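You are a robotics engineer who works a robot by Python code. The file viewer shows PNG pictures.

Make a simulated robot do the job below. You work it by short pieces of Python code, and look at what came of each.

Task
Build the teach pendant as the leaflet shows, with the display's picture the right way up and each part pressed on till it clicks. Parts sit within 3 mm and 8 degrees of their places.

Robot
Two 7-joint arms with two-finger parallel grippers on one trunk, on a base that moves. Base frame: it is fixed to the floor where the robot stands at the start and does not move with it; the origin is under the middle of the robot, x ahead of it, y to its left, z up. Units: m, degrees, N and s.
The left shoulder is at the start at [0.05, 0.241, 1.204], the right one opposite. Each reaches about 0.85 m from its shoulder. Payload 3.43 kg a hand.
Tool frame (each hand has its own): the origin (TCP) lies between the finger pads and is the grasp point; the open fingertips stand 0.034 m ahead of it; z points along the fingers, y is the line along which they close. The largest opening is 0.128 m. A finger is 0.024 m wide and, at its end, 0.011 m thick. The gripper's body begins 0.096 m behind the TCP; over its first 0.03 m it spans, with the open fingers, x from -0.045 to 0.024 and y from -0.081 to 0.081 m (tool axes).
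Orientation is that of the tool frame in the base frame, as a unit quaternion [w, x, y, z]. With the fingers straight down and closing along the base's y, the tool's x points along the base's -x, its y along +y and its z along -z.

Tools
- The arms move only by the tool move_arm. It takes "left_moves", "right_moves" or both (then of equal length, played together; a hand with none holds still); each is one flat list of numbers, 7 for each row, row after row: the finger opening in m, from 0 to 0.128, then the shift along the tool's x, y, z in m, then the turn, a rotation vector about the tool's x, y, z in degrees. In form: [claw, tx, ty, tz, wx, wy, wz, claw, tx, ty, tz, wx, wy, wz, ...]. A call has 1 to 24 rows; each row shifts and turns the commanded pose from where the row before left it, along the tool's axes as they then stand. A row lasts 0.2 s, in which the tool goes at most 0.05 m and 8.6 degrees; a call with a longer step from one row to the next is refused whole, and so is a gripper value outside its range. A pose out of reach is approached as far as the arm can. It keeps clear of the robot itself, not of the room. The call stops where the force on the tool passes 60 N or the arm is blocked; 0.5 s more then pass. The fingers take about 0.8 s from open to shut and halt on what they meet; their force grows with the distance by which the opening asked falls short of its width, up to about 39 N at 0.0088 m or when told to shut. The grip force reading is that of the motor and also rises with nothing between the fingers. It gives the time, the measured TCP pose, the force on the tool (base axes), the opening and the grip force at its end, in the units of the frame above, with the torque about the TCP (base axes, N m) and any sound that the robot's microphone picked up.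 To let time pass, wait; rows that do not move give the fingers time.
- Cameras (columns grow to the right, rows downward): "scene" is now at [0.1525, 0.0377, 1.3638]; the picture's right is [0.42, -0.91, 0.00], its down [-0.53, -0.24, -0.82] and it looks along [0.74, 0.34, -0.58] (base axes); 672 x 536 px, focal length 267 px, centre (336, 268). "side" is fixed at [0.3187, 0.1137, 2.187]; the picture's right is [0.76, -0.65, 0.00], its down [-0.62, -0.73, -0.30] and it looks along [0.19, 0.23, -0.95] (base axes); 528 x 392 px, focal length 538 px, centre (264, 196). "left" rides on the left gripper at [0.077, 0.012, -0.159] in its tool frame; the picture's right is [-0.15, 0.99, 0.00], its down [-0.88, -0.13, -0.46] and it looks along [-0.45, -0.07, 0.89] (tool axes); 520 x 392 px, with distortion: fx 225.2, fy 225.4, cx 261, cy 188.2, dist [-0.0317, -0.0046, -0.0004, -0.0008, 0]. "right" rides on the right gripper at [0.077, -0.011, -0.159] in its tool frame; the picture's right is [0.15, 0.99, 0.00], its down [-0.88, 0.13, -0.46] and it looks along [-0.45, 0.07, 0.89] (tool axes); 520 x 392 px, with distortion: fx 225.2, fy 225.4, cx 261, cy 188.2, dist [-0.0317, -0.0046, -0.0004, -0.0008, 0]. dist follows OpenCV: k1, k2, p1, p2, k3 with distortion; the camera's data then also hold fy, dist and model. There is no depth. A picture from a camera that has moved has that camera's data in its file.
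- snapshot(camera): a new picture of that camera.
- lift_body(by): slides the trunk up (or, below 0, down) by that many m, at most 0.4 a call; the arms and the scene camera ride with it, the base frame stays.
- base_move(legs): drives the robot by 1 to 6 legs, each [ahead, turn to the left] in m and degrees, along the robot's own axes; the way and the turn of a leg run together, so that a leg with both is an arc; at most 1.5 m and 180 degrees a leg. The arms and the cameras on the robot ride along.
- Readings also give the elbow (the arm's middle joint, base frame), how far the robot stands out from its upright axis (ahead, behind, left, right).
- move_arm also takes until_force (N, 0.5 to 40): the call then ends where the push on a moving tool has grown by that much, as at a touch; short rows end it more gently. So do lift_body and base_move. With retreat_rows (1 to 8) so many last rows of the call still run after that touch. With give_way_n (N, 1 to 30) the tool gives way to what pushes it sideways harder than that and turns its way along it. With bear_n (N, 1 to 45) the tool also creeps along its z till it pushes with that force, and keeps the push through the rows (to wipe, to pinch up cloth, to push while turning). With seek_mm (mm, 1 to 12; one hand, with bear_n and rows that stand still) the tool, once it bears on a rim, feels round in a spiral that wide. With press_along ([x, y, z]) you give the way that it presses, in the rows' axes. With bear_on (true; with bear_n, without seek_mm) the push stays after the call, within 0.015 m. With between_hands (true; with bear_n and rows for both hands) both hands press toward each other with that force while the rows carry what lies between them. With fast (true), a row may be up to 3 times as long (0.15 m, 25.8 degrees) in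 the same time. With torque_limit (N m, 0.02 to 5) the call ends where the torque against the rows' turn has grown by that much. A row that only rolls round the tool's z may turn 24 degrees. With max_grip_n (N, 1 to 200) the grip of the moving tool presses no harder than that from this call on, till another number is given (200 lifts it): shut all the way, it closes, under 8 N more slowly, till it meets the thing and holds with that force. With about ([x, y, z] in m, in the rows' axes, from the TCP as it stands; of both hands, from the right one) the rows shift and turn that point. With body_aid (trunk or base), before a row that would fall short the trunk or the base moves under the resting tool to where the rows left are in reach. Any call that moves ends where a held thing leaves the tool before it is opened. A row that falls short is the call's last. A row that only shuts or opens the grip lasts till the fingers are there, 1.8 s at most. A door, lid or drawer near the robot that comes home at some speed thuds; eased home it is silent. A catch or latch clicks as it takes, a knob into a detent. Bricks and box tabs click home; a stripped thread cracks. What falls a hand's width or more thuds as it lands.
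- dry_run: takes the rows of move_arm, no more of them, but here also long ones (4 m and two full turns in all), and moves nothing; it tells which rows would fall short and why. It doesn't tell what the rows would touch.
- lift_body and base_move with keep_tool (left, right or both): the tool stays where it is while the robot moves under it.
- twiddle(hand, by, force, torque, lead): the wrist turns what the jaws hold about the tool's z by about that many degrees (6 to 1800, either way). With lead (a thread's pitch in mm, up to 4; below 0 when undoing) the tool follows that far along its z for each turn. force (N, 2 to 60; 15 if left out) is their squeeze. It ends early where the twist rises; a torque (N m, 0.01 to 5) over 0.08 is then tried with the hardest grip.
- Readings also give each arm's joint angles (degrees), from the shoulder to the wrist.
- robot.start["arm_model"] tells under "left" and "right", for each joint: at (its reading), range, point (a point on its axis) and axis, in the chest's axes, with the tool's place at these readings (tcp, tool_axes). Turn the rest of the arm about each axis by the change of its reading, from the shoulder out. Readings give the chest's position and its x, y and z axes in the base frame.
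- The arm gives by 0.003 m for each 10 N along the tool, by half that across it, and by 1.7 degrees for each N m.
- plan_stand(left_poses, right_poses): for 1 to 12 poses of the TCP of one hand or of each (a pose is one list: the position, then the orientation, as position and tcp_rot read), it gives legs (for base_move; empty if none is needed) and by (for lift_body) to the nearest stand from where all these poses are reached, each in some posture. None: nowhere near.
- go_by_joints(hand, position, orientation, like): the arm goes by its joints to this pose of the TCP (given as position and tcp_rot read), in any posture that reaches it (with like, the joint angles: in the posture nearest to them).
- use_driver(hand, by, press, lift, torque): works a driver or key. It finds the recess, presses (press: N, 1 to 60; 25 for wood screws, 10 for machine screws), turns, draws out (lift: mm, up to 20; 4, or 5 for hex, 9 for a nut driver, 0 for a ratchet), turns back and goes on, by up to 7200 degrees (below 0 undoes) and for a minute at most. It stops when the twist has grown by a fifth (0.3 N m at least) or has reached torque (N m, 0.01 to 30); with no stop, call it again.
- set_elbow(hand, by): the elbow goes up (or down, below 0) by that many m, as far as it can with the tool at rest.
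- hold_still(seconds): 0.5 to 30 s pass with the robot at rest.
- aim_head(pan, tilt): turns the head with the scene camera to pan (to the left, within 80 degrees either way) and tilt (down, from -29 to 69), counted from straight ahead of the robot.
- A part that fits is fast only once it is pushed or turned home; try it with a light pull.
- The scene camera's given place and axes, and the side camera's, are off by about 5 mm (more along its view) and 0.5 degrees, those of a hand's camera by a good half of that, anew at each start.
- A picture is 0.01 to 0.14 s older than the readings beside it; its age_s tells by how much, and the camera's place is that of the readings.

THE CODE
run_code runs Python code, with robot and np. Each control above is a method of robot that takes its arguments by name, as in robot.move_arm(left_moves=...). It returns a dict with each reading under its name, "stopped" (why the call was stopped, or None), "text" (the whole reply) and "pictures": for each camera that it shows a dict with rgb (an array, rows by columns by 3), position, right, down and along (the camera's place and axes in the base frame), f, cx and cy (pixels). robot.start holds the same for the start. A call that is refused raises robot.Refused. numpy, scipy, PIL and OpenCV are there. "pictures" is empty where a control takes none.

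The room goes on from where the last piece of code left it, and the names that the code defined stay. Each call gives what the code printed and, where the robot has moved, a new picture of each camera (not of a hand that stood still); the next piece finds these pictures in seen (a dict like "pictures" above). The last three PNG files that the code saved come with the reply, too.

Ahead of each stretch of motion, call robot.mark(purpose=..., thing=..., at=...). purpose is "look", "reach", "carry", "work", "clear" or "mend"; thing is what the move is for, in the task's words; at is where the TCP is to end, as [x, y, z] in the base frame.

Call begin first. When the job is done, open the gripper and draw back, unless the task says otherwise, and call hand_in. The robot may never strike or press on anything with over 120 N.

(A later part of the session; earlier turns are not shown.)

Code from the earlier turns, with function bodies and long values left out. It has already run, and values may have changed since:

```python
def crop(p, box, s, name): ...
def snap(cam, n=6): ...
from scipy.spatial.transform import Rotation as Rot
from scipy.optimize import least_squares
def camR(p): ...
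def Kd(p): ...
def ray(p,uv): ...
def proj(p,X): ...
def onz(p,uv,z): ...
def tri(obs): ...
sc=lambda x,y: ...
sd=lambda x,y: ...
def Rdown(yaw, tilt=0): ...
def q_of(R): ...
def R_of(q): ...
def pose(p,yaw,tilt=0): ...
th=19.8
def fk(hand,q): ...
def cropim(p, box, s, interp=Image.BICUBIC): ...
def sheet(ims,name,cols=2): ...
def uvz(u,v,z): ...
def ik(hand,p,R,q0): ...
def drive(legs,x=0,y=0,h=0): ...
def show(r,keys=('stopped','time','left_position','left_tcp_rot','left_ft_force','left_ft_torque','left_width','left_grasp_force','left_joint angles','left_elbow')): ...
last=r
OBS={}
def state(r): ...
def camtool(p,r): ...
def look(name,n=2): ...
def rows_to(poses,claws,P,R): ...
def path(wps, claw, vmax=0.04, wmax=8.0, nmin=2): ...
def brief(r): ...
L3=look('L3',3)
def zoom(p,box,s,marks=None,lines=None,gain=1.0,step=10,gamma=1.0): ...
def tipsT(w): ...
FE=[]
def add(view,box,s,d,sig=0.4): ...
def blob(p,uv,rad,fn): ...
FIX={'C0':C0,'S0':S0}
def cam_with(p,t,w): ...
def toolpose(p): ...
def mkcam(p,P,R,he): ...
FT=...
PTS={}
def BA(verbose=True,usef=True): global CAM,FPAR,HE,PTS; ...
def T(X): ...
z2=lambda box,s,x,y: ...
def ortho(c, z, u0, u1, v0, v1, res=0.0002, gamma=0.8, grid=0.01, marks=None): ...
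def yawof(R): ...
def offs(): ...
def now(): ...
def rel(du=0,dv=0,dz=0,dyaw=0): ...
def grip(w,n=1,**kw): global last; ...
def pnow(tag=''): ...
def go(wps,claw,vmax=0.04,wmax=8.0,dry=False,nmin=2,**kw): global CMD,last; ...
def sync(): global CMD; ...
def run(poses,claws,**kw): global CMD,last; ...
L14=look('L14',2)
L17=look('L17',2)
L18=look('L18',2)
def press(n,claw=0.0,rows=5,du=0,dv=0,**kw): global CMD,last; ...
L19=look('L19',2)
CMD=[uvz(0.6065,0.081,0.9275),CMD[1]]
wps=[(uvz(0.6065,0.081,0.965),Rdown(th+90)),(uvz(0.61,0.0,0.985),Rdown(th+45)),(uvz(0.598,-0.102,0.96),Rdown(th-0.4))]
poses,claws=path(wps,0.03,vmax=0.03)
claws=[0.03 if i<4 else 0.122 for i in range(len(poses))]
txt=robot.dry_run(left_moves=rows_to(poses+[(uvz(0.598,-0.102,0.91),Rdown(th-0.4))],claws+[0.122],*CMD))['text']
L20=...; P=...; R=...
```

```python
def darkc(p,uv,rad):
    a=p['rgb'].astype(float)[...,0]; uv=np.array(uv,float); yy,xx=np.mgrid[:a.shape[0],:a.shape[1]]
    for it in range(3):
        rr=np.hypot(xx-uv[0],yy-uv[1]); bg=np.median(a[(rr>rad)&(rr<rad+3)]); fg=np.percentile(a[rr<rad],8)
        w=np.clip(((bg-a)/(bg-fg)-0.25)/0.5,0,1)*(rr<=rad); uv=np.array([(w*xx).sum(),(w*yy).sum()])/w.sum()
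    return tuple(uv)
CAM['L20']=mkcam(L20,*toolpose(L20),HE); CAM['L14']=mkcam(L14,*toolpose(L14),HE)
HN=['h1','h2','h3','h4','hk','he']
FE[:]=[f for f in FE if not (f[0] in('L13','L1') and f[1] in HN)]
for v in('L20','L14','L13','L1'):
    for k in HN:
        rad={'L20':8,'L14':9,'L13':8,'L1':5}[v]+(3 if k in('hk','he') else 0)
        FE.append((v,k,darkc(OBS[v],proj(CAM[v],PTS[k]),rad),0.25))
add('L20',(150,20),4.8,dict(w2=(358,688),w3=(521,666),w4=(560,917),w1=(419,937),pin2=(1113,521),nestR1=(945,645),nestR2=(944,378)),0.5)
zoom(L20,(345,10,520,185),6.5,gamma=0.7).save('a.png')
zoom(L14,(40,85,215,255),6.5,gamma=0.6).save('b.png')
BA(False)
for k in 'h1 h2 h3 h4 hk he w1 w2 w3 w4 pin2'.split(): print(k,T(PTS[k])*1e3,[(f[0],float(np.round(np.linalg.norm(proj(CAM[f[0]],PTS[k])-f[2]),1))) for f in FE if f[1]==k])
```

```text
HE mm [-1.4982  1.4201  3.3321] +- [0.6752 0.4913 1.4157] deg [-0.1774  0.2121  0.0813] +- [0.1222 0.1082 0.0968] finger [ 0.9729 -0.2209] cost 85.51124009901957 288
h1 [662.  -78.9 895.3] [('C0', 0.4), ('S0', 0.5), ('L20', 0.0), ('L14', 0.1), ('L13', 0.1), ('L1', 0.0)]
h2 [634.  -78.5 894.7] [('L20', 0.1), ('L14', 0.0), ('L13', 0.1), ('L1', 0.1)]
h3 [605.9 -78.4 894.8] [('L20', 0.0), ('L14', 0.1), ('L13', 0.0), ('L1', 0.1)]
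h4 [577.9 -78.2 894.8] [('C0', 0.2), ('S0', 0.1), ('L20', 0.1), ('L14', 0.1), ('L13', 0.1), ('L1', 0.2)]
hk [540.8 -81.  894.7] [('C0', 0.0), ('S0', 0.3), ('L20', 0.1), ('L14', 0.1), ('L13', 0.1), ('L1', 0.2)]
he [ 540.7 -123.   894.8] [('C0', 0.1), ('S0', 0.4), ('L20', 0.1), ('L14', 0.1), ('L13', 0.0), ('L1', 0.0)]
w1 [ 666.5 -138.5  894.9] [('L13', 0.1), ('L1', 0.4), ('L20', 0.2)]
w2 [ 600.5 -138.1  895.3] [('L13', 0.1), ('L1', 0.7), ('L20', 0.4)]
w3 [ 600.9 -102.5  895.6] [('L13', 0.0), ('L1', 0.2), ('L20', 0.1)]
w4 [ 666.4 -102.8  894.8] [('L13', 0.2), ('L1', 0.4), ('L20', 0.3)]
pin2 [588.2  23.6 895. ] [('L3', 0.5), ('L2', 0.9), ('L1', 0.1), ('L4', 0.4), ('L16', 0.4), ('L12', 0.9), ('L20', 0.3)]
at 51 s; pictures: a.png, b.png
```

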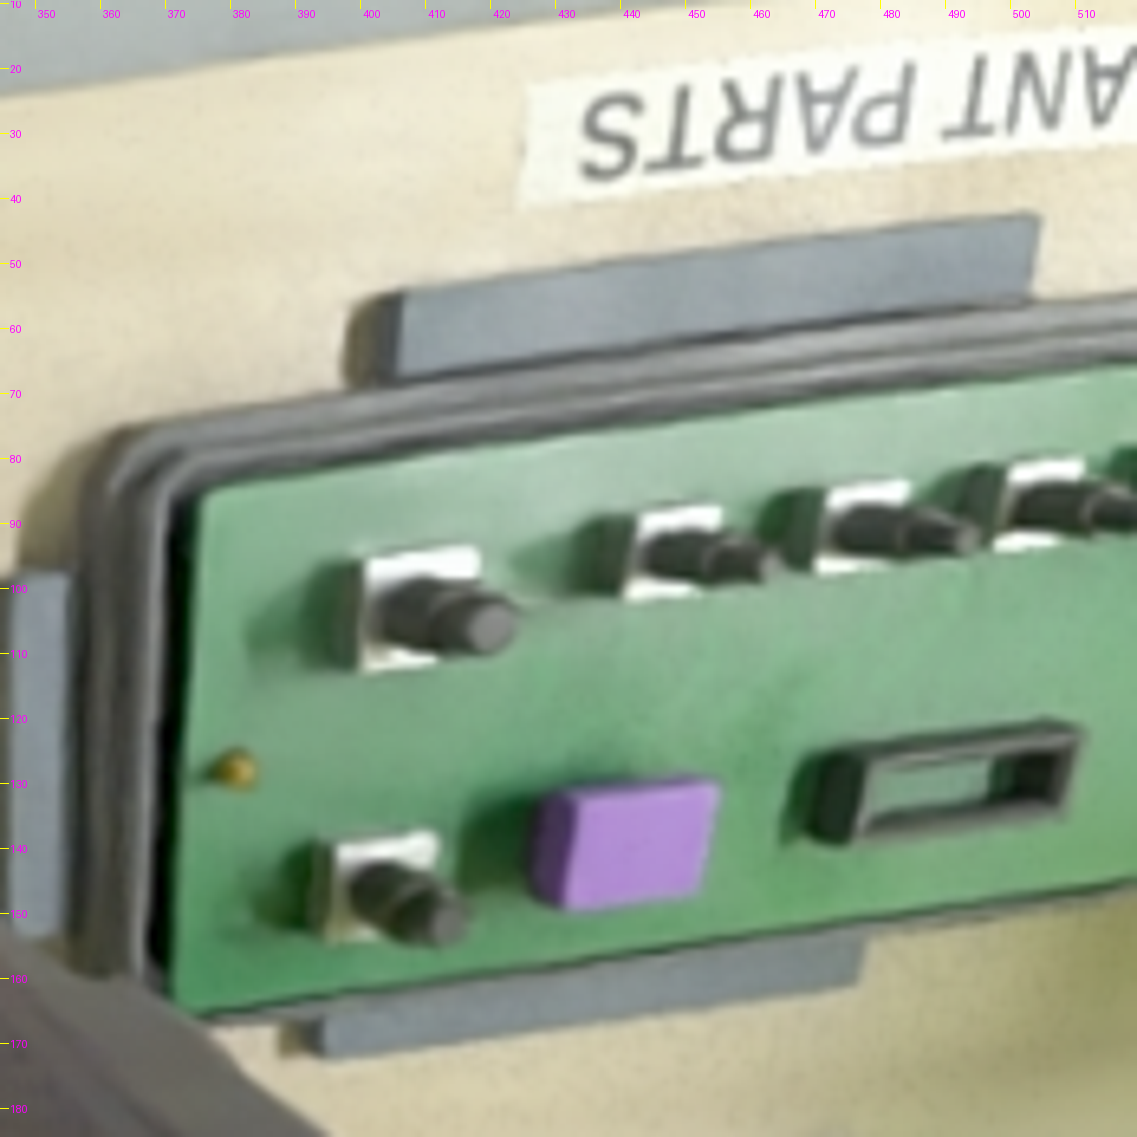

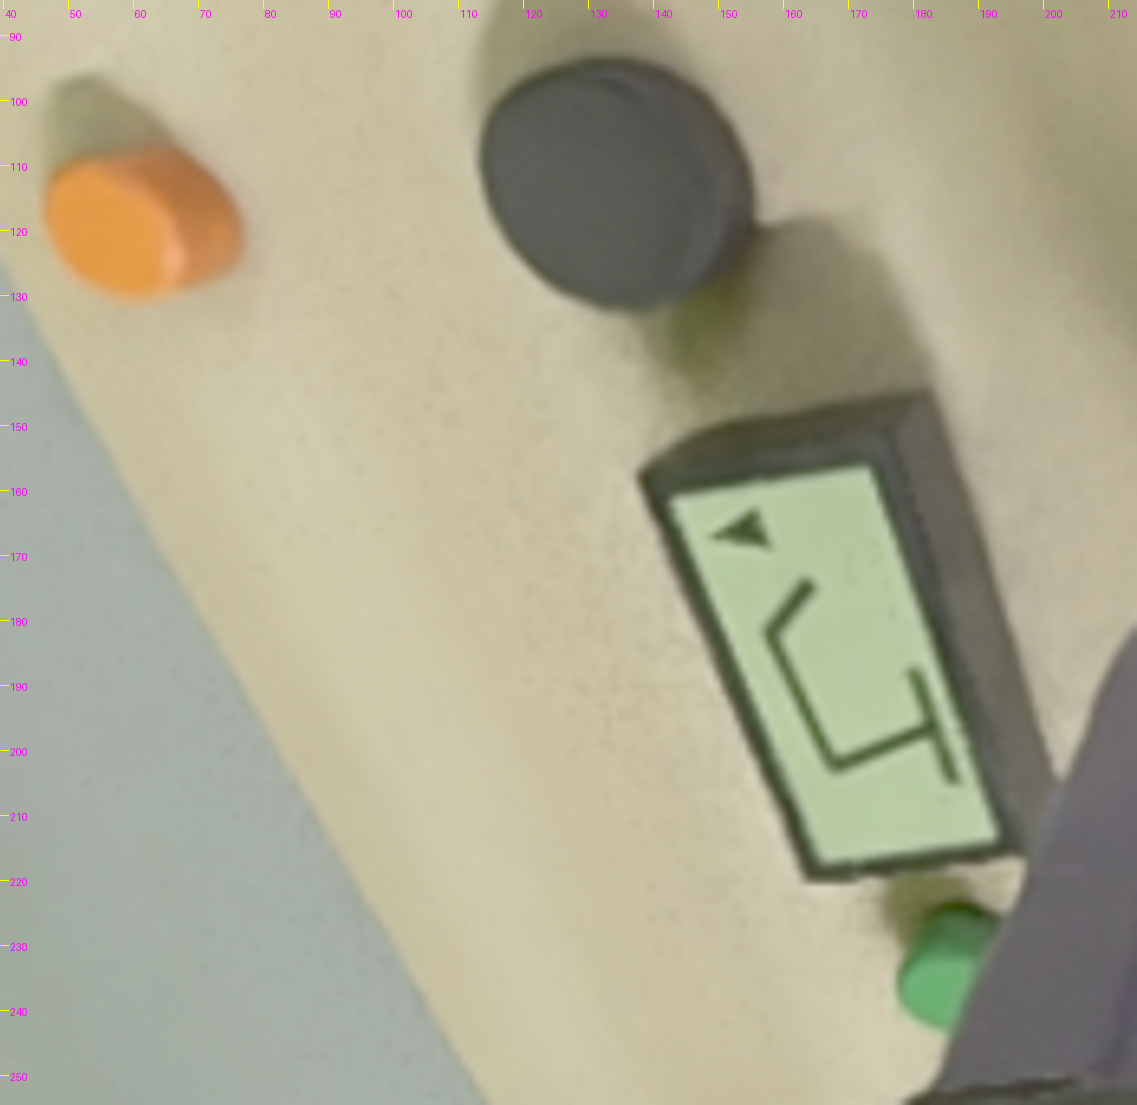

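```python
import inspect
add('L20',(345,10),6.5,dict(labFR=(527,84),labBR=(519,209),nestF1=(404,289),nestF2=(1043,210),bstK=(490,631),bstE=(443,925),bst4=(768,567),bK2=(364,556),bK3=(479,545),bK1=(359,675),bE2=(336,843),bE3=(437,830),bE1=(330,941),bdk2=(862,762),bdk3=(1084,729),bdk4=(1060,812),bdk1=(851,843)),0.5)
add('L14',(40,85),6.5,dict(dsBR=(667,497),dsFR=(869,463),dsFL=(1004,839),dsBL=(819,866),dTri=(745,531)))
ZP={'labFR':0.8699,'labBR':0.8699,'labFL':0.8699,'matFL':0.8697,'matBR':0.8697,'matFR':0.8697,'matBL':0.8697}
def BA(verbose=False,usef=True):
    global HE,CAM,PTS,FPAR
    views=sorted({f[0] for f in FE}); cnt={}
    for f in FE: cnt[f[1]]=cnt.get(f[1],0)+1
    names=[k for k in cnt if cnt[k]>1]; fe=[f for f in FE if f[1] in names]
    base={v:(None if v in FIX else toolpose(OBS[v])) for v in views}
    X0=np.array([PTS[k] if k in PTS else tri([((FIX.get(f[0]) or OBS[f[0]]),f[2]) for f in fe if f[1]==k])[0] for k in names])
    byv={v:(np.array([names.index(f[1]) for f in fe if f[0]==v],int),np.array([f[2] for f in fe if f[0]==v]),np.array([f[3] for f in fe if f[0]==v])) for v in views}
    zi=[names.index(k) for k in ZP if k in names]; zv=np.array([ZP[k] for k in ZP if k in names])
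    def cams(x):
        he=x[:6]; o={}
        for i,v in enumerate(views):
            d=x[8+6*i:14+6*i]
            o[v]=cam_with(FIX[v],d[:3],d[3:]) if v in FIX else mkcam(OBS[v],base[v][0]+d[:3],Rot.from_rotvec(d[3:]).as_matrix()@base[v][1],he)
        return o
    n0=8+6*len(views)
    def f(x):
        c=cams(x); X=x[n0:].reshape(-1,3); r=[x[:3]/0.003,x[3:6]/np.radians(0.35),[x[6]/0.002,x[7]/0.001],(X[zi,2]-zv)/0.0008]
        for i,v in enumerate(views):
            d=x[8+6*i:14+6*i]
            r+=[d[:3]/(0.007 if v in FIX else 0.0006),d[3:]/np.radians(0.6 if v in FIX else 0.08)]
            idx,uv,sg=byv[v]
            if len(idx): r.append(((proj(c[v],X[idx])-uv)/sg[:,None]).ravel())
        if usef:
            ct=mkcam(L3,np.zeros(3),np.eye(3),x[:6])
            r.append((proj(ct,[p+[0,np.sign(p[1])*x[6],x[7]] for p,_ in FT])-np.array([u for _,u in FT])).ravel()/0.6)
        return np.concatenate(r)
    s=least_squares(f,np.r_[np.zeros(n0),X0.ravel()],x_scale=1e-3,loss='soft_l1',f_scale=2)
    HE=s.x[:6]; FPAR=s.x[6:8]; CAM=cams(s.x); PTS=dict(zip(names,s.x[n0:].reshape(-1,3)))
    sd_=np.sqrt(np.diag(np.linalg.inv(s.jac.T@s.jac)))
    print('HE mm',HE[:3]*1e3,'+-',sd_[:3]*1e3,'deg',np.degrees(HE[3:]),'finger',FPAR*1e3,'cost',s.cost,len(s.fun)-len(s.x))
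def rep(ks):
    for k in ks.split(): print('%6s'%k,T(PTS[k])*1e3,[(f[0],float(np.round(np.linalg.norm(proj(CAM[f[0]],PTS[k])-f[2]),1))) for f in FE if f[1]==k])
BA(); rep('h1 h2 h3 h4 hk he w1 w2 w3 w4 pin2 pin1 bstE bstK bst4 bK2 bE2 bdk1 bdk2 bdk3 bdk4 dsBR dsFR dsBL dTri labFR nestF1 nestF2 nestR1 nestR2 poBR poFR')
print(T(CAM['L20']['P'])*1e3)
ortho(CAM['L20'],0.8955,0.495,0.705,-0.165,-0.04).save('a.png')
```

```text
HE mm [-1.1515  1.4742  2.0526] +- [0.5555 0.4769 0.7221] deg [-0.2004  0.2088  0.0971] finger [ 1.2224 -0.7167] cost 104.20426764767438 332
    h1 [661.9 -79.1 896.9] [('C0', 0.2), ('S0', 0.5), ('L20', 0.0), ('L14', 0.1), ('L13', 0.1), ('L1', 0.1)]
    h2 [633.9 -78.7 896.3] [('L20', 0.1), ('L14', 0.0), ('L13', 0.1), ('L1', 0.1)]
    h3 [605.8 -78.6 896.4] [('L20', 0.0), ('L14', 0.1), ('L13', 0.0), ('L1', 0.1)]
    h4 [577.8 -78.4 896.4] [('C0', 0.1), ('S0', 0.2), ('L20', 0.1), ('L14', 0.1), ('L13', 0.1), ('L1', 0.2)]
    hk [540.8 -81.1 896.3] [('C0', 0.1), ('S0', 0.4), ('L20', 0.1), ('L14', 0.1), ('L13', 0.1), ('L1', 0.2)]
    he [ 540.6 -123.1  896.3] [('C0', 0.2), ('S0', 0.5), ('L20', 0.1), ('L14', 0.1), ('L13', 0.0), ('L1', 0.0)]
    w1 [ 666.4 -138.6  896.4] [('L13', 0.1), ('L1', 0.4), ('L20', 0.2)]
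    w2 [ 600.5 -138.2  896.8] [('L13', 0.1), ('L1', 0.7), ('L20', 0.4)]
    w3 [ 600.8 -102.7  897.1] [('L13', 0.0), ('L1', 0.2), ('L20', 0.1)]
    w4 [ 666.3 -103.   896.3] [('L13', 0.2), ('L1', 0.4), ('L20', 0.3)]
  pin2 [588.2  23.3 896.6] [('L3', 0.5), ('L2', 0.8), ('L1', 0.1), ('L4', 0.4), ('L16', 0.2), ('L12', 0.8), ('L20', 0.4)]
  pin1 [553.  181.9 895.1] [('L3', 0.5), ('L2', 0.5), ('L4', 0.7)]
  bstE [609.6  46.4 914.8] [('L16', 0.3), ('L12', 0.3), ('L20', 0.6)]
  bstK [567.5  45.7 916.9] [('L16', 0.8), ('L12', 0.3), ('L20', 0.7)]
  bst4 [564.3  82.2 917.4] [('L16', 0.2), ('L12', 0.2), ('L20', 0.1)]
   bK2 [559.4  37.6 897.8] [('L16', 0.5), ('L12', 0.1), ('L20', 0.5)]
   bE2 [601.3  37.9 898.5] [('L16', 0.4), ('L12', 0.1), ('L20', 0.3)]
  bdk1 [612.5 120.7 900.1] [('L12', 0.2), ('L20', 0.4)]
  bdk2 [599.4 122.2 896.9] [('L12', 0.6), ('L20', 0.9)]
  bdk3 [599.1 157.3 898.4] [('L12', 0.0), ('L20', 0.0)]
  bdk4 [612.9 157.3 898.5] [('L12', 0.4), ('L20', 0.6)]
  dsBR [ 818.5 -144.8  895.5] [('L1', 0.3), ('L13', 0.3), ('L14', 0.2)]
  dsFR [ 789.7 -146.1  900.2] [('L1', 0.3), ('L13', 0.2), ('L14', 0.1)]
  dsBL [816.9 -89.6 898.5] [('L13', 0.1), ('L14', 0.1)]
  dTri [ 809.1 -139.4  897.6] [('L1', 0.4), ('L13', 0.1), ('L14', 0.1)]
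 labFR [500.8  72.  869.5] [('L3', 0.1), ('L2', 0.5), ('L1', 0.3), ('L4', 0.2), ('L12', 0.2), ('L16', 1.2), ('L20', 0.6)]
nestF1 [526.1  52.6 875.7] [('L16', 0.3), ('L12', 0.6), ('L2', 0.4), ('L3', 0.1), ('L4', 0.2), ('L20', 0.4)]
nestF2 [525.4 152.1 875.3] [('L16', 0.0), ('L2', 0.1), ('L3', 0.1), ('L4', 0.2), ('L20', 0.1)]
nestR1 [618.   -4.8 876.1] [('L16', 0.4), ('L12', 0.3), ('L2', 0.3), ('L3', 0.3), ('L20', 0.5)]
nestR2 [558.6  -5.3 876.1] [('L16', 0.0), ('L12', 0.1), ('L2', 0.4), ('L3', 0.4), ('L20', 0.4)]
  poBR [621.9  23.4 888.5] [('L3', 0.2), ('L2', 0.6), ('L4', 0.2)]
  poFR [554.1  23.1 889.3] [('L3', 0.2), ('L2', 0.4), ('L1', 0.5), ('L4', 0.2)]
[ 597.8 -102.3  961.9]
at 51 s; pictures: a.png
```

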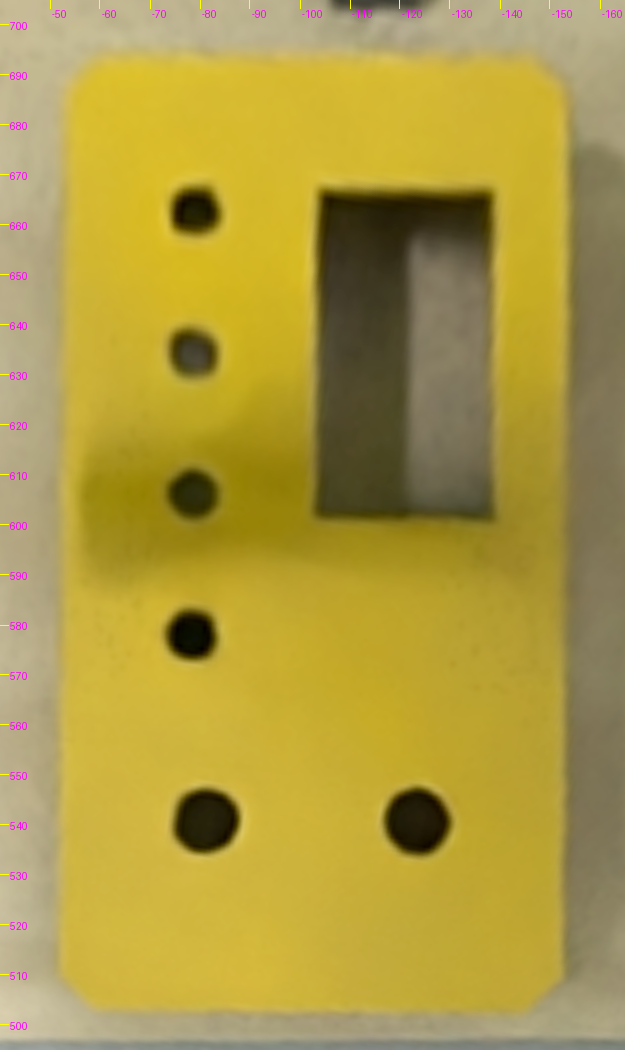

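```python
CMD=[CAM['L20']['P'].copy(),CMD[1]]
go([(uvz(0.598,-0.1025,0.9115),Rdown(th-0.45))],0.112,vmax=0.018)
P,R=pnow()
```

```text
t 52.3 stopped None uvz [ 0.5957 -0.102   0.9106] cmd [ 0.598  -0.1025  0.9115] yaw-th -0.35 zaxis [ 0.  0. -1.] 
  F [-0.2, 0.5, 0.1] T [0.02, -0.02, 0.01] w 0.1114 g 0.0 q [31.4, 91.3, -46.4, 138.2, -100.5, 79.2, -106.1] chest z 1.2058 ["left joints allow a turn about the tool's z of: [60.0, -270.0]"]
 P [ 595.9 -102.9  910.2] yaw -0.42 z axis (u,v) deg [-0.0344 -0.0115]
at 52 s; pictures: scene, left, side
```

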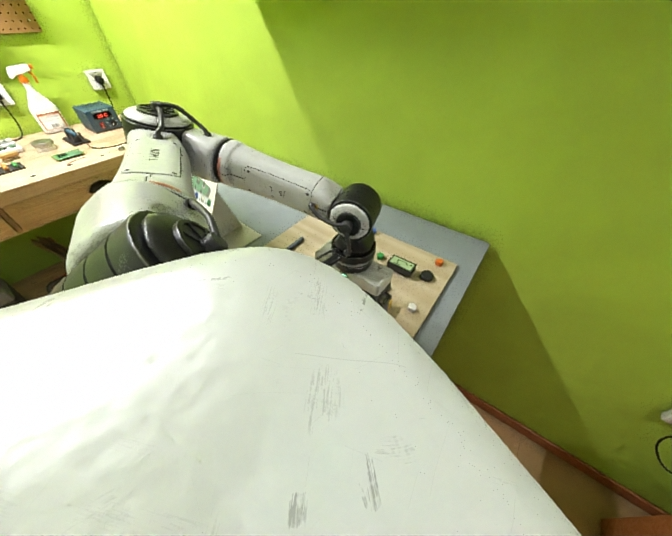

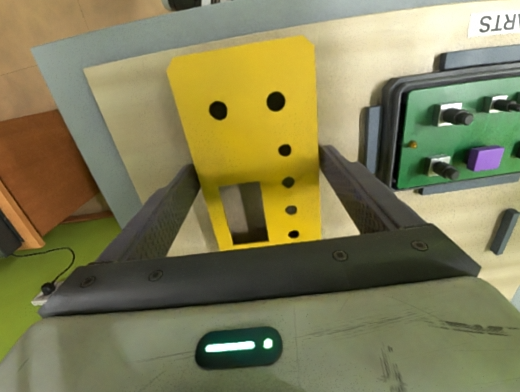

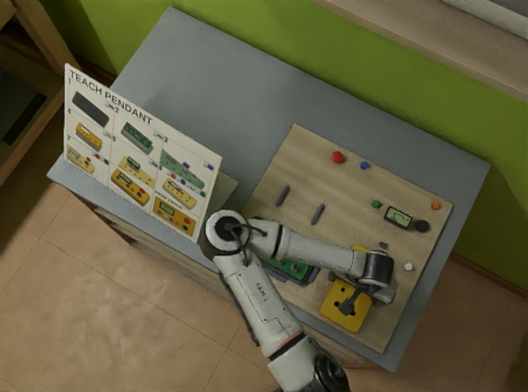

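```python
grip(0.0)
L21=look('L21',2); P,R=toolpose(L21); print(T(P),yawof(R))
assert 0.094<last['left_width']<0.104
robot.mark(purpose='carry',thing='yellow cover',at=[float(a) for a in uvz(0.5882,0.1005,0.924)])
Rw=Rdown(th+90)
wps=[(CMD[0]+[0,0,0.045],CMD[1]),(uvz(0.605,-0.01,0.988),Rdown(th+45)),(uvz(0.590,0.095,0.983),Rdown(th+88)),(uvz(0.590,0.1005,0.965),Rw),(uvz(0.590,0.1005,0.945),Rw)]
poses,claws=path(wps,0.0,vmax=0.03); print(len(poses))
txt=robot.dry_run(left_moves=rows_to(poses,claws,*CMD))['text']; print(txt)
if 'every row is in reach' in txt:
    run(poses,claws)
    L22=look('L22',3); P,R=toolpose(L22); print(T(P),yawof(R))
    sheet([zoom(L21,(155,20,345,255),3.8,gamma=0.7),zoom(L22,(155,20,345,255),3.8,gamma=0.6)],'a.png')
```

```text
t 53.5 stopped None uvz [ 0.5953 -0.1015  0.9105] cmd [ 0.598  -0.1025  0.9115] yaw-th -0.35 zaxis [ 0.  0. -1.] 
  F [0.0, 0.2, 1.5] T [0.0, 0.23, 0.0] w 0.0996 g 38.5 q [31.3, 91.5, -46.4, 138.3, -100.5, 78.9, -106.2] chest z 1.2058 ['left_mean force: [-0.14, -0.11, 0.24]', 'right_mean force: [0.28, 0.42, 0.4]', "left joints allow a turn about the tool's z of: [60.0, -270.0]"]
[ 0.596  -0.1025  0.9102] -0.33878537370068074
15
every row is in reach
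t 56.9 stopped None uvz [0.589  0.103  0.9411] cmd [0.59   0.1005 0.945 ] yaw-th 89.74 zaxis [-0.0028 -0.0005 -1.    ] 
  F [-0.4, -0.2, -1.0] T [-0.01, -0.02, 0.01] w 0.0996 g 38.4 q [44.3, 129.0, -74.3, 125.9, -79.0, 57.2, -66.9] chest z 1.2057 ["left joints allow a turn about the tool's z of: [100.0, -280.0]"]
[0.5892 0.1016 0.9408] 89.6577831629959
at 57 s; pictures: scene, left, side, a.png
```

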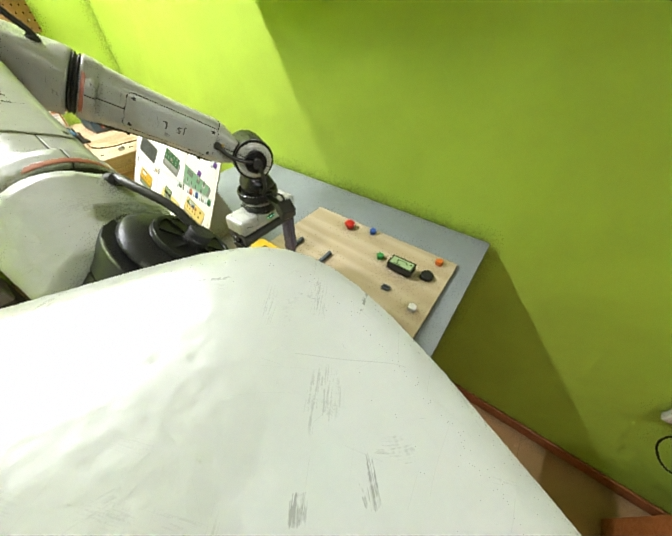

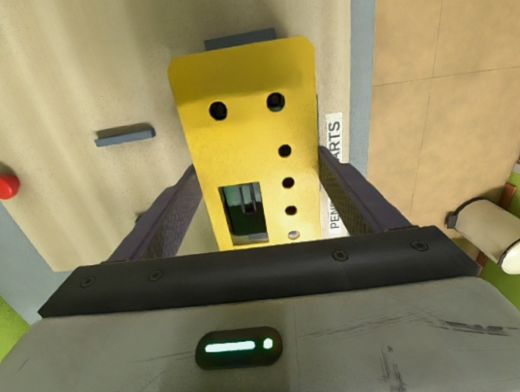

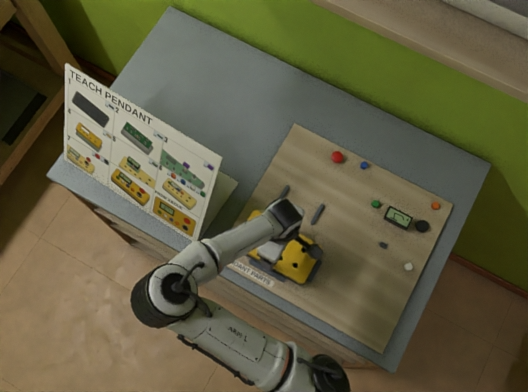

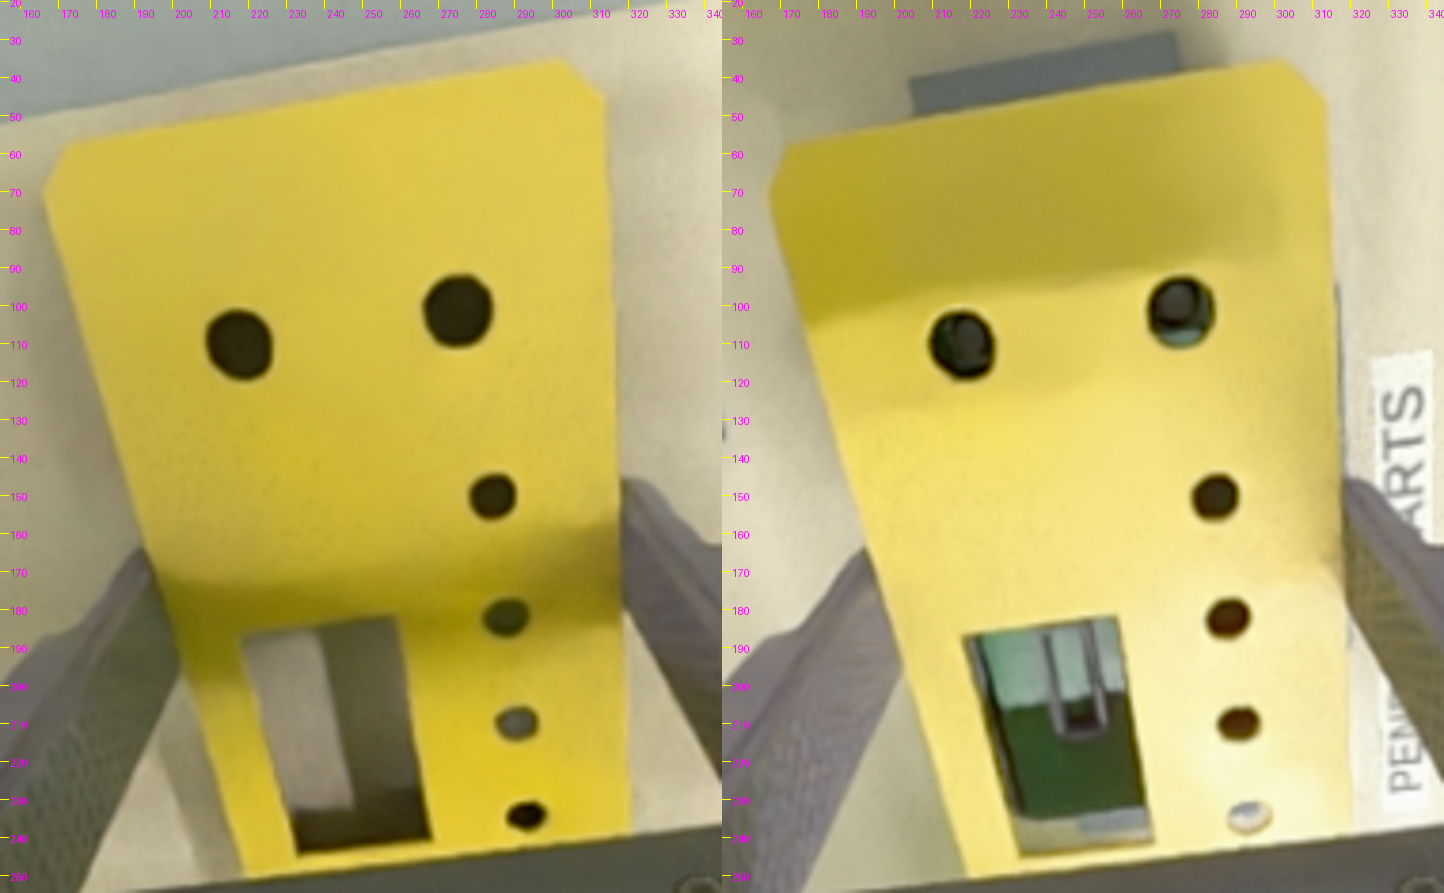

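```python
def locate(p,picks,sp=0.0008,sr=0.1):
    # picks: list of (world point, pixel, sigma)
    P0,R0_=toolpose(p); X=np.array([a for a,_,_ in picks]); uv=np.array([b for _,b,_ in picks]); sg=np.array([c for _,_,c in picks])
    mk=lambda x: mkcam(p,P0+x[:3],Rot.from_rotvec(x[3:]).as_matrix()@R0_,HE)
    s=least_squares(lambda x:np.r_[x[:3]/sp,x[3:]/np.radians(sr),((proj(mk(x),X)-uv)/sg[:,None]).ravel()],np.zeros(6),x_scale=1e-3)
    c=mk(s.x); print('locate shift',T(s.x[:3])*1e3,'res',np.round(np.linalg.norm(proj(c,X)-uv,axis=1),2),'P',T(c['P'])*1e3,'yaw %.2f'%yawof(c['R']),'tilt',np.degrees(T(c['R'][:,2])[:2]))
    return c
c21=mkcam(L21,*toolpose(L21),HE)
hp=np.array([darkc(L21,proj(c21,PTS[k]),13 if k in('hk','he') else 9) for k in HN[1:]])
HW=onz(c21,hp,0.8964); print(T(HW)*1e3)
HT=(HW-c21['P'])@c21['R']
B=(155,20); 
c22=locate(L22,[(PTS['nestR1'],z2(B,3.8,908-722,79),0.5),(PTS['nestR2'],z2(B,3.8,1174-722,30),0.5),(PTS['labFR'],z2(B,3.8,1434-722,349),0.6),(PTS['labBR'],z2(B,3.8,1370-722,357),0.6),(PTS['bdk3'],z2(B,3.8,1108-722,736),0.7),(PTS['bdk4'],z2(B,3.8,1056-722,741),0.7)])
HWn=HT@c22['R'].T+c22['P']; print(T(HWn)*1e3)
cov=np.array([(-24,36),(-24,8),(-24,-20),(-21,-57),(21,-57)])/1e3
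def fit2(model,obs):
    f=lambda x:((model@np.array([[np.cos(x[2]),np.sin(x[2])],[-np.sin(x[2]),np.cos(x[2])]])+x[:2])-obs).ravel()
    s=least_squares(f,np.r_[obs.mean(0)-model.mean(0),0]); return s.x[:2]*1e3,np.degrees(s.x[2]),np.abs(s.fun).max()*1e3
print('cover',fit2(cov,T(HWn)[:,:2]))
print('base',fit2(np.array([(34,-79),(-34,-79),(30,0),(-30,0),(0,-79),(-34,79)])/1e3,T([PTS[k] for k in('poBR','poFR','poBM','poFM','pin2','pin1')])[:,:2]))
zoom(L22,(195,80,305,165),9,gamma=0.5,marks=proj(c22,[PTS[k] for k in('bstE','bstK','bst4')])).save('a.png')
```

```text
[[ 633.7  -78.2  896.4]
 [ 605.5  -78.   896.4]
 [ 577.5  -78.2  896.4]
 [ 540.4  -80.8  896.4]
 [ 540.1 -122.9  896.4]]
locate shift [-0.4  0.4  0.3] res [0.29 0.39 0.33 0.4  0.18 1.  ] P [588.8 102.  941.1] yaw 89.69 tilt [-0.1662  0.0516]
[[564.4 139.7 927.5]
 [564.2 111.5 927.4]
 [564.4  83.5 927.4]
 [567.1  46.4 927.4]
 [609.1  46.2 927.2]]
cover (array([588.3057, 103.4073]), np.float64(-0.20938702724197777), np.float64(0.20527753746615862))
base (array([587.7057, 102.4105]), np.float64(0.2775433861140723), np.float64(0.6551499032866337))
at 57 s; pictures: a.png
```

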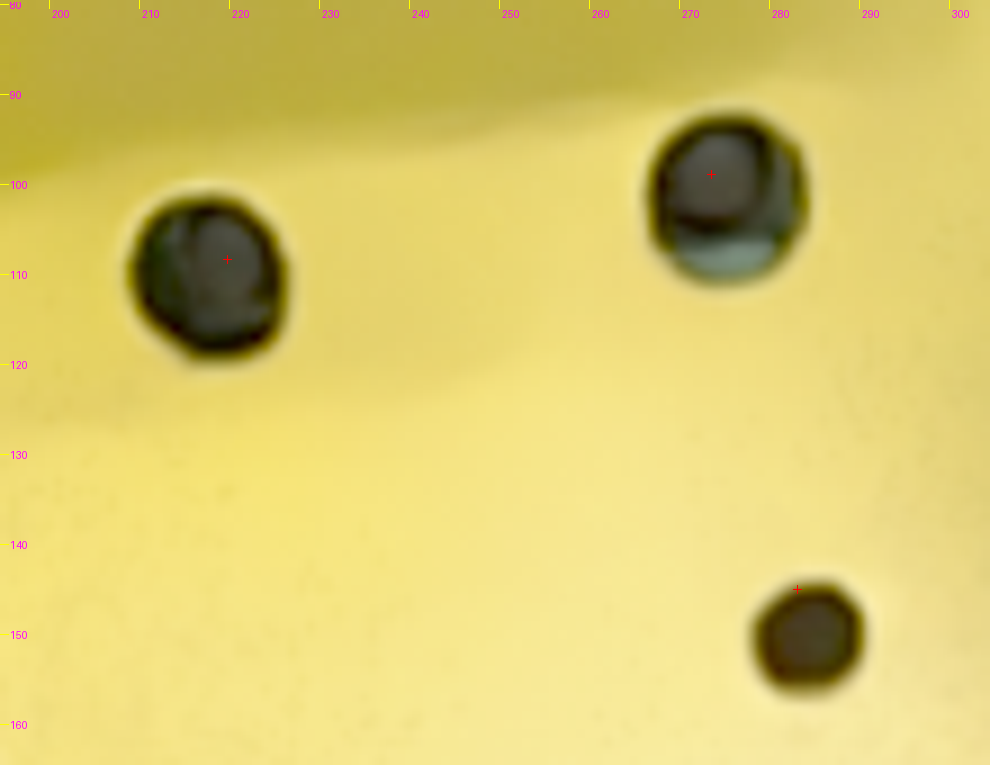

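```python
go([rel(-0.0002,-0.0009,-0.004,0.45)],0.0,vmax=0.003)
pnow()
go([rel(0,0,-0.019)],0.0,vmax=0.002,until_force=6)
L23=look('L23',2); P,R=toolpose(L23); print(T(P),yawof(R))
zoom(L23,(155,20,355,255),5,gamma=0.6).save('a.png')
```

```text
t 57.6 stopped None uvz [0.5892 0.1016 0.9383] cmd [0.5898 0.0996 0.941 ] yaw-th 90.15 zaxis [ 0.0049 -0.0034 -1.    ] 
  F [-0.6, 0.0, -1.0] T [0.03, -0.01, -0.03] w 0.0996 g 39.4 q [44.4, 128.9, -75.1, 125.8, -79.1, 56.2, -66.6] chest z 1.2057 ["left joints allow a turn about the tool's z of: [100.0, -290.0]"]
 P [589.4 101.2 937.8] yaw 90.19 z axis (u,v) deg [ 0.1719 -0.3094]
t 60.2 stopped stopped in row 10 (left hand): the force on the tool changed by as much as was asked; the commanded pose now lies on the row's line, as far along as the tool got uvz [0.5875 0.102  0.9221] cmd [0.5898 0.0996 0.9221] yaw-th 90.24 zaxis [ 0.0028  0.0005 -1.    ] 
  F [-0.8, 0.7, -1.7] T [0.11, 0.03, -0.04] w 0.0996 g 38.5 q [43.3, 127.1, -76.9, 125.6, -81.6, 53.8, -64.9] chest z 1.2057 ["left joints allow a turn about the tool's z of: [100.0, -300.0]", 'heard: snap', "stopped in row 10 (left hand): the force on the tool changed by as much as was asked; the commanded pose now lies on the row's line, as far along as the tool got"]
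[0.5883 0.1    0.9216] 90.22919817753392
at 60 s; pictures: scene, left, side, a.png
```

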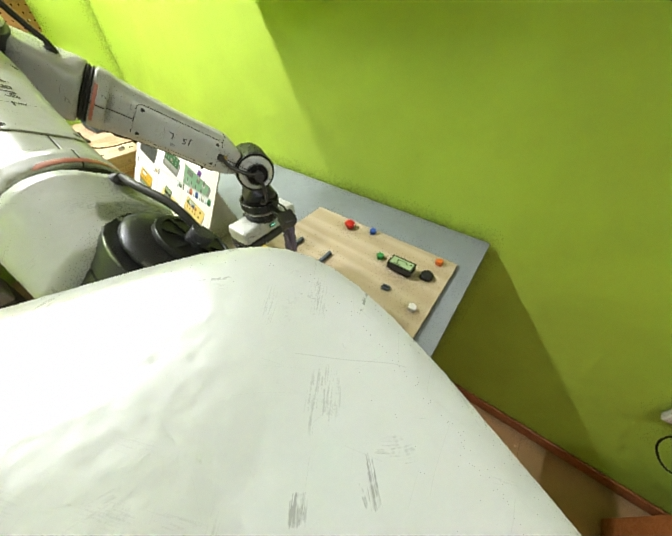

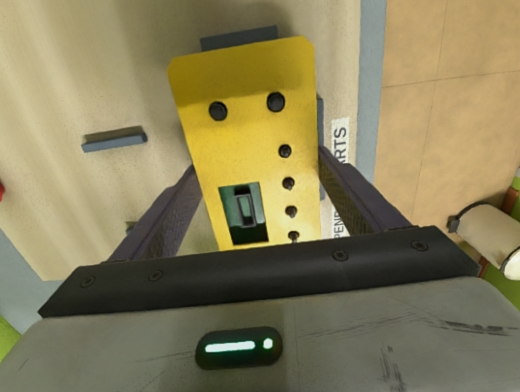

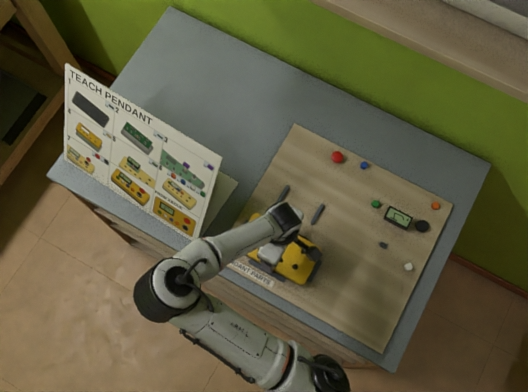

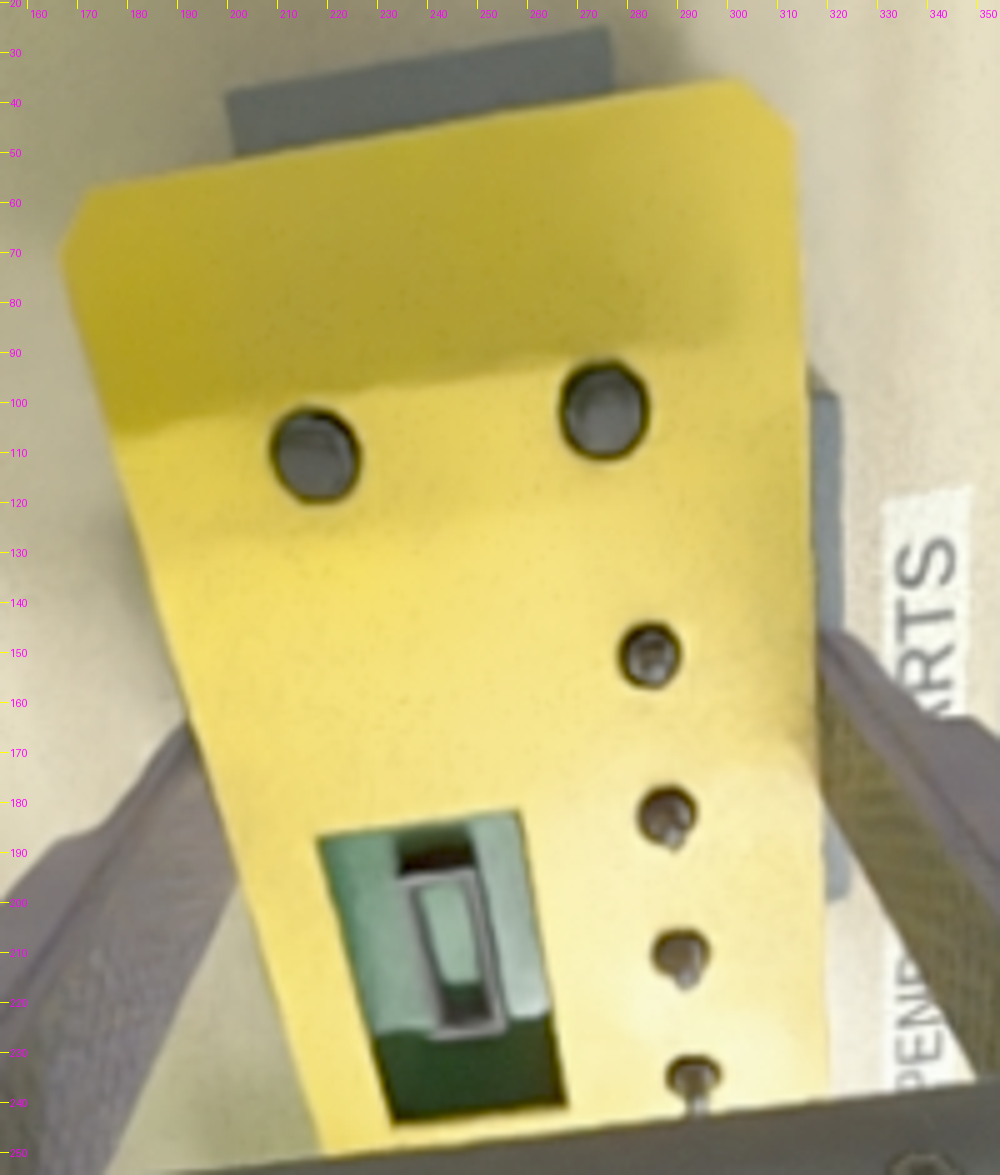

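```python
robot.mark(purpose='work',thing='yellow cover',at=[float(a) for a in uvz(0.588,0.1005,0.9215)])
press(20,rows=4)
P,R=pnow()
robot.mark(purpose='clear',thing='yellow cover',at=[float(a) for a in uvz(0.588,0.1005,0.965)])
go([rel(dz=0.007)],0.0,vmax=0.007,nmin=1)
grip(0.114)
L24=look('L24',3); P,R=toolpose(L24); print(T(P),yawof(R))
zoom(L24,(155,20,355,255),5,gamma=0.6).save('a.png')
```

```text
t 61.1 stopped None uvz [0.5876 0.102  0.922 ] cmd [0.5898 0.0996 0.915 ] yaw-th 90.24 zaxis [ 0.0028  0.0005 -1.    ] 
  F [-3.4, 0.1, 21.3] T [-0.04, 0.22, -0.01] w 0.0996 g 38.8 q [43.1, 126.8, -77.0, 125.2, -81.6, 53.7, -65.0] chest z 1.2061 ['left_mean force: [-3.09, 0.61, 15.25]', 'right_mean force: [-0.15, -0.03, 0.04]', "left joints allow a turn about the tool's z of: [100.0, -310.0]"]
 P [588.3 100.  921.5] yaw 90.23 z axis (u,v) deg [ 0.1318 -0.0688]
t 61.7 stopped None uvz [0.5876 0.102  0.9221] cmd [0.5898 0.0996 0.922 ] yaw-th 90.24 zaxis [ 0.0028  0.0005 -1.    ] 
  F [-4.0, -0.5, 2.6] T [0.18, 0.04, 0.0] w 0.0996 g 38.7 q [43.1, 127.0, -76.8, 125.5, -81.6, 53.8, -64.9] chest z 1.2044 ["left joints allow a turn about the tool's z of: [100.0, -300.0]"]
t 62.7 stopped None uvz [0.5876 0.102  0.9222] cmd [0.5898 0.0996 0.922 ] yaw-th 90.24 zaxis [ 0.0028  0.0005 -1.    ] 
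  F [0.0, 0.3, 0.3] T [0.0, 0.02, 0.04] w 0.1144 g 0.0 q [43.1, 127.1, -76.9, 125.6, -81.5, 53.6, -64.9] chest z 1.2046 ['left_mean force: [-0.36, 0.04, -0.11]', 'right_mean force: [-0.01, 0.19, 0.0]', "left joints allow a turn about the tool's z of: [100.0, -300.0]"]
[0.5883 0.1    0.9217] 90.23095622220953
at 63 s; pictures: scene, left, side, a.png
```

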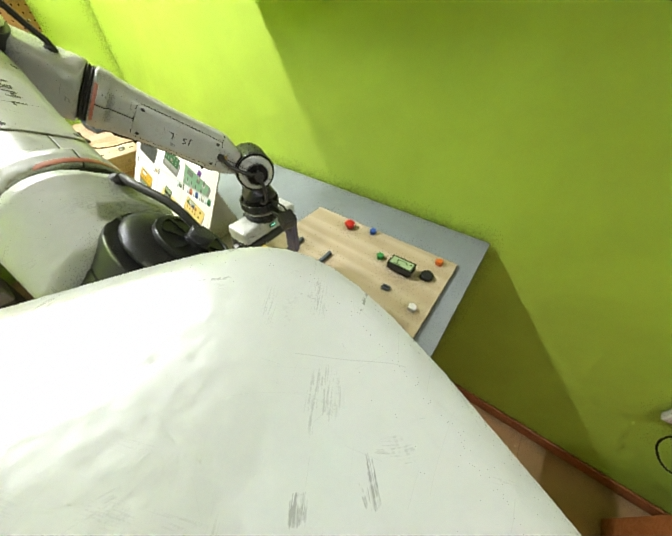

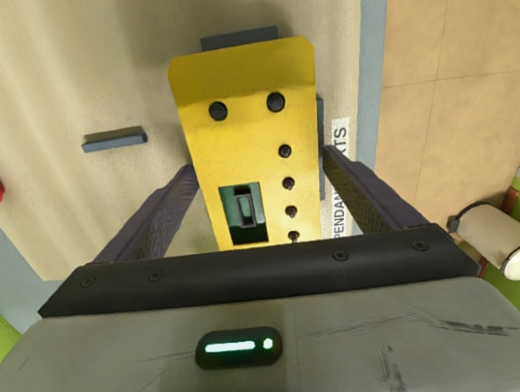

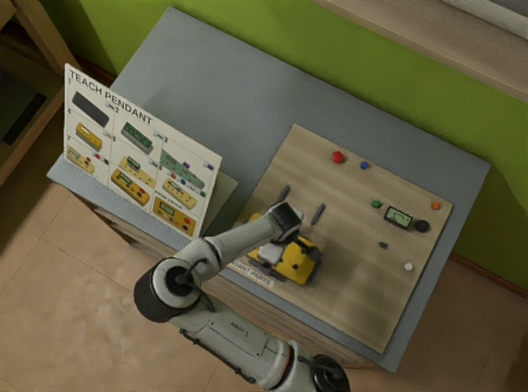

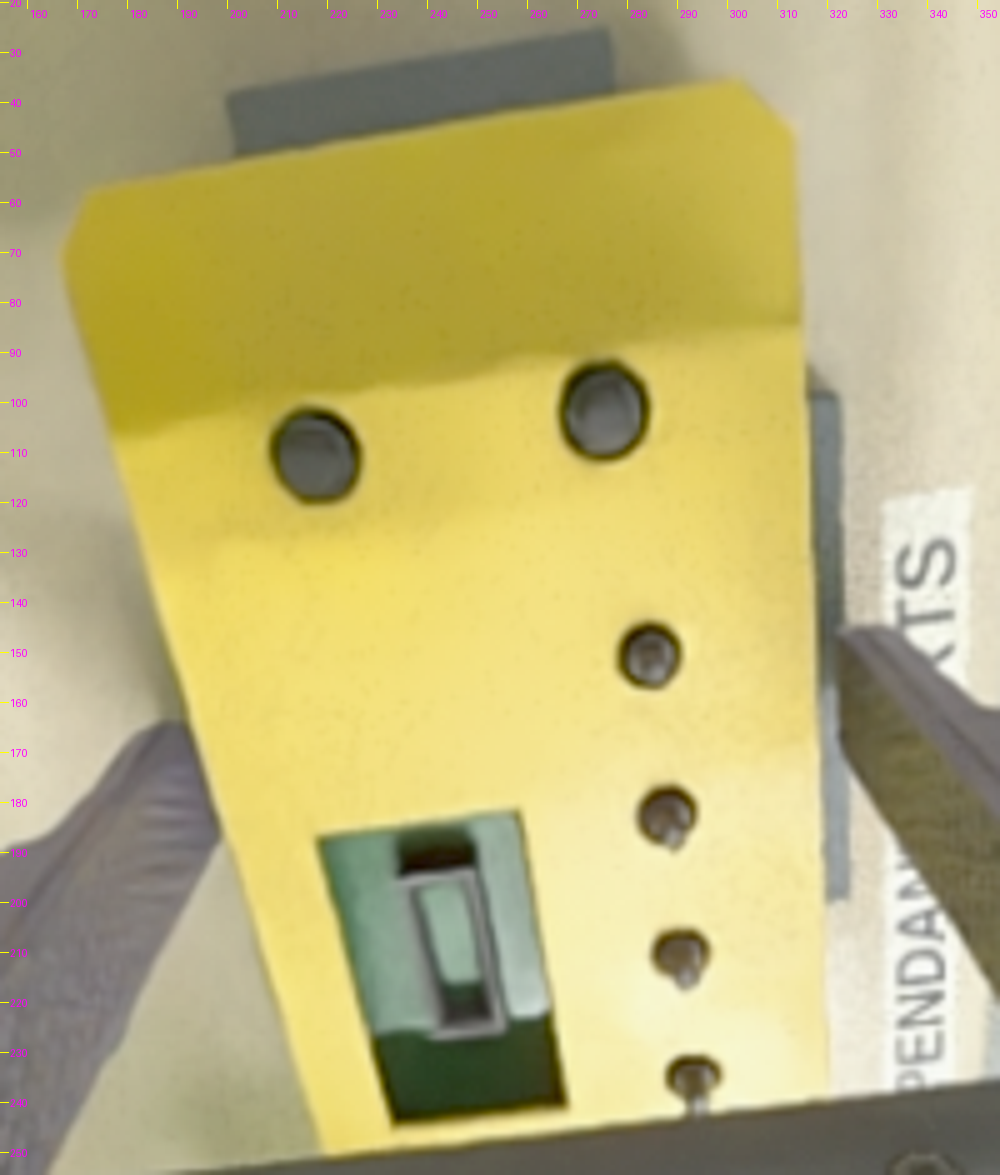

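```python
CMD=[uvz(0.5885,0.1003,0.9217),CMD[1]]
Rw=Rdown(th+90)
wps=[(uvz(0.5885,0.1003,0.962),CMD[1]),(uvz(0.68,0.01,0.985),Rw),(uvz(0.8035,-0.1175,0.955),Rw)]
poses,claws=path(wps,0.03,vmax=0.04)
claws=[0.114 if i<3 else 0.05 for i in range(len(poses))]
robot.mark(purpose='reach',thing='display',at=[float(a) for a in uvz(0.8035,-0.1175,0.925)])
run(poses,claws)
L25=look('L25',3); P,R=toolpose(L25); print(T(P),yawof(R))
zoom(L25,(150,50,380,250),5.2,gamma=0.7).save('a.png')
```

```text
t 65.6 stopped None uvz [ 0.8045 -0.1164  0.956 ] cmd [ 0.8035 -0.1175  0.955 ] yaw-th 89.83 zaxis [-0.0012 -0.0016 -1.    ] 
  F [-0.2, -0.2, 0.2] T [-0.02, 0.02, -0.01] w 0.0497 g 0.0 q [52.9, 60.4, -40.5, 90.6, -107.8, 105.5, -44.2] chest z 1.204 ["left joints allow a turn about the tool's z of: [130.0, -220.0]"]
[ 0.8059 -0.1171  0.9549] 89.79198163083164
at 66 s; pictures: scene, left, side, a.png
```

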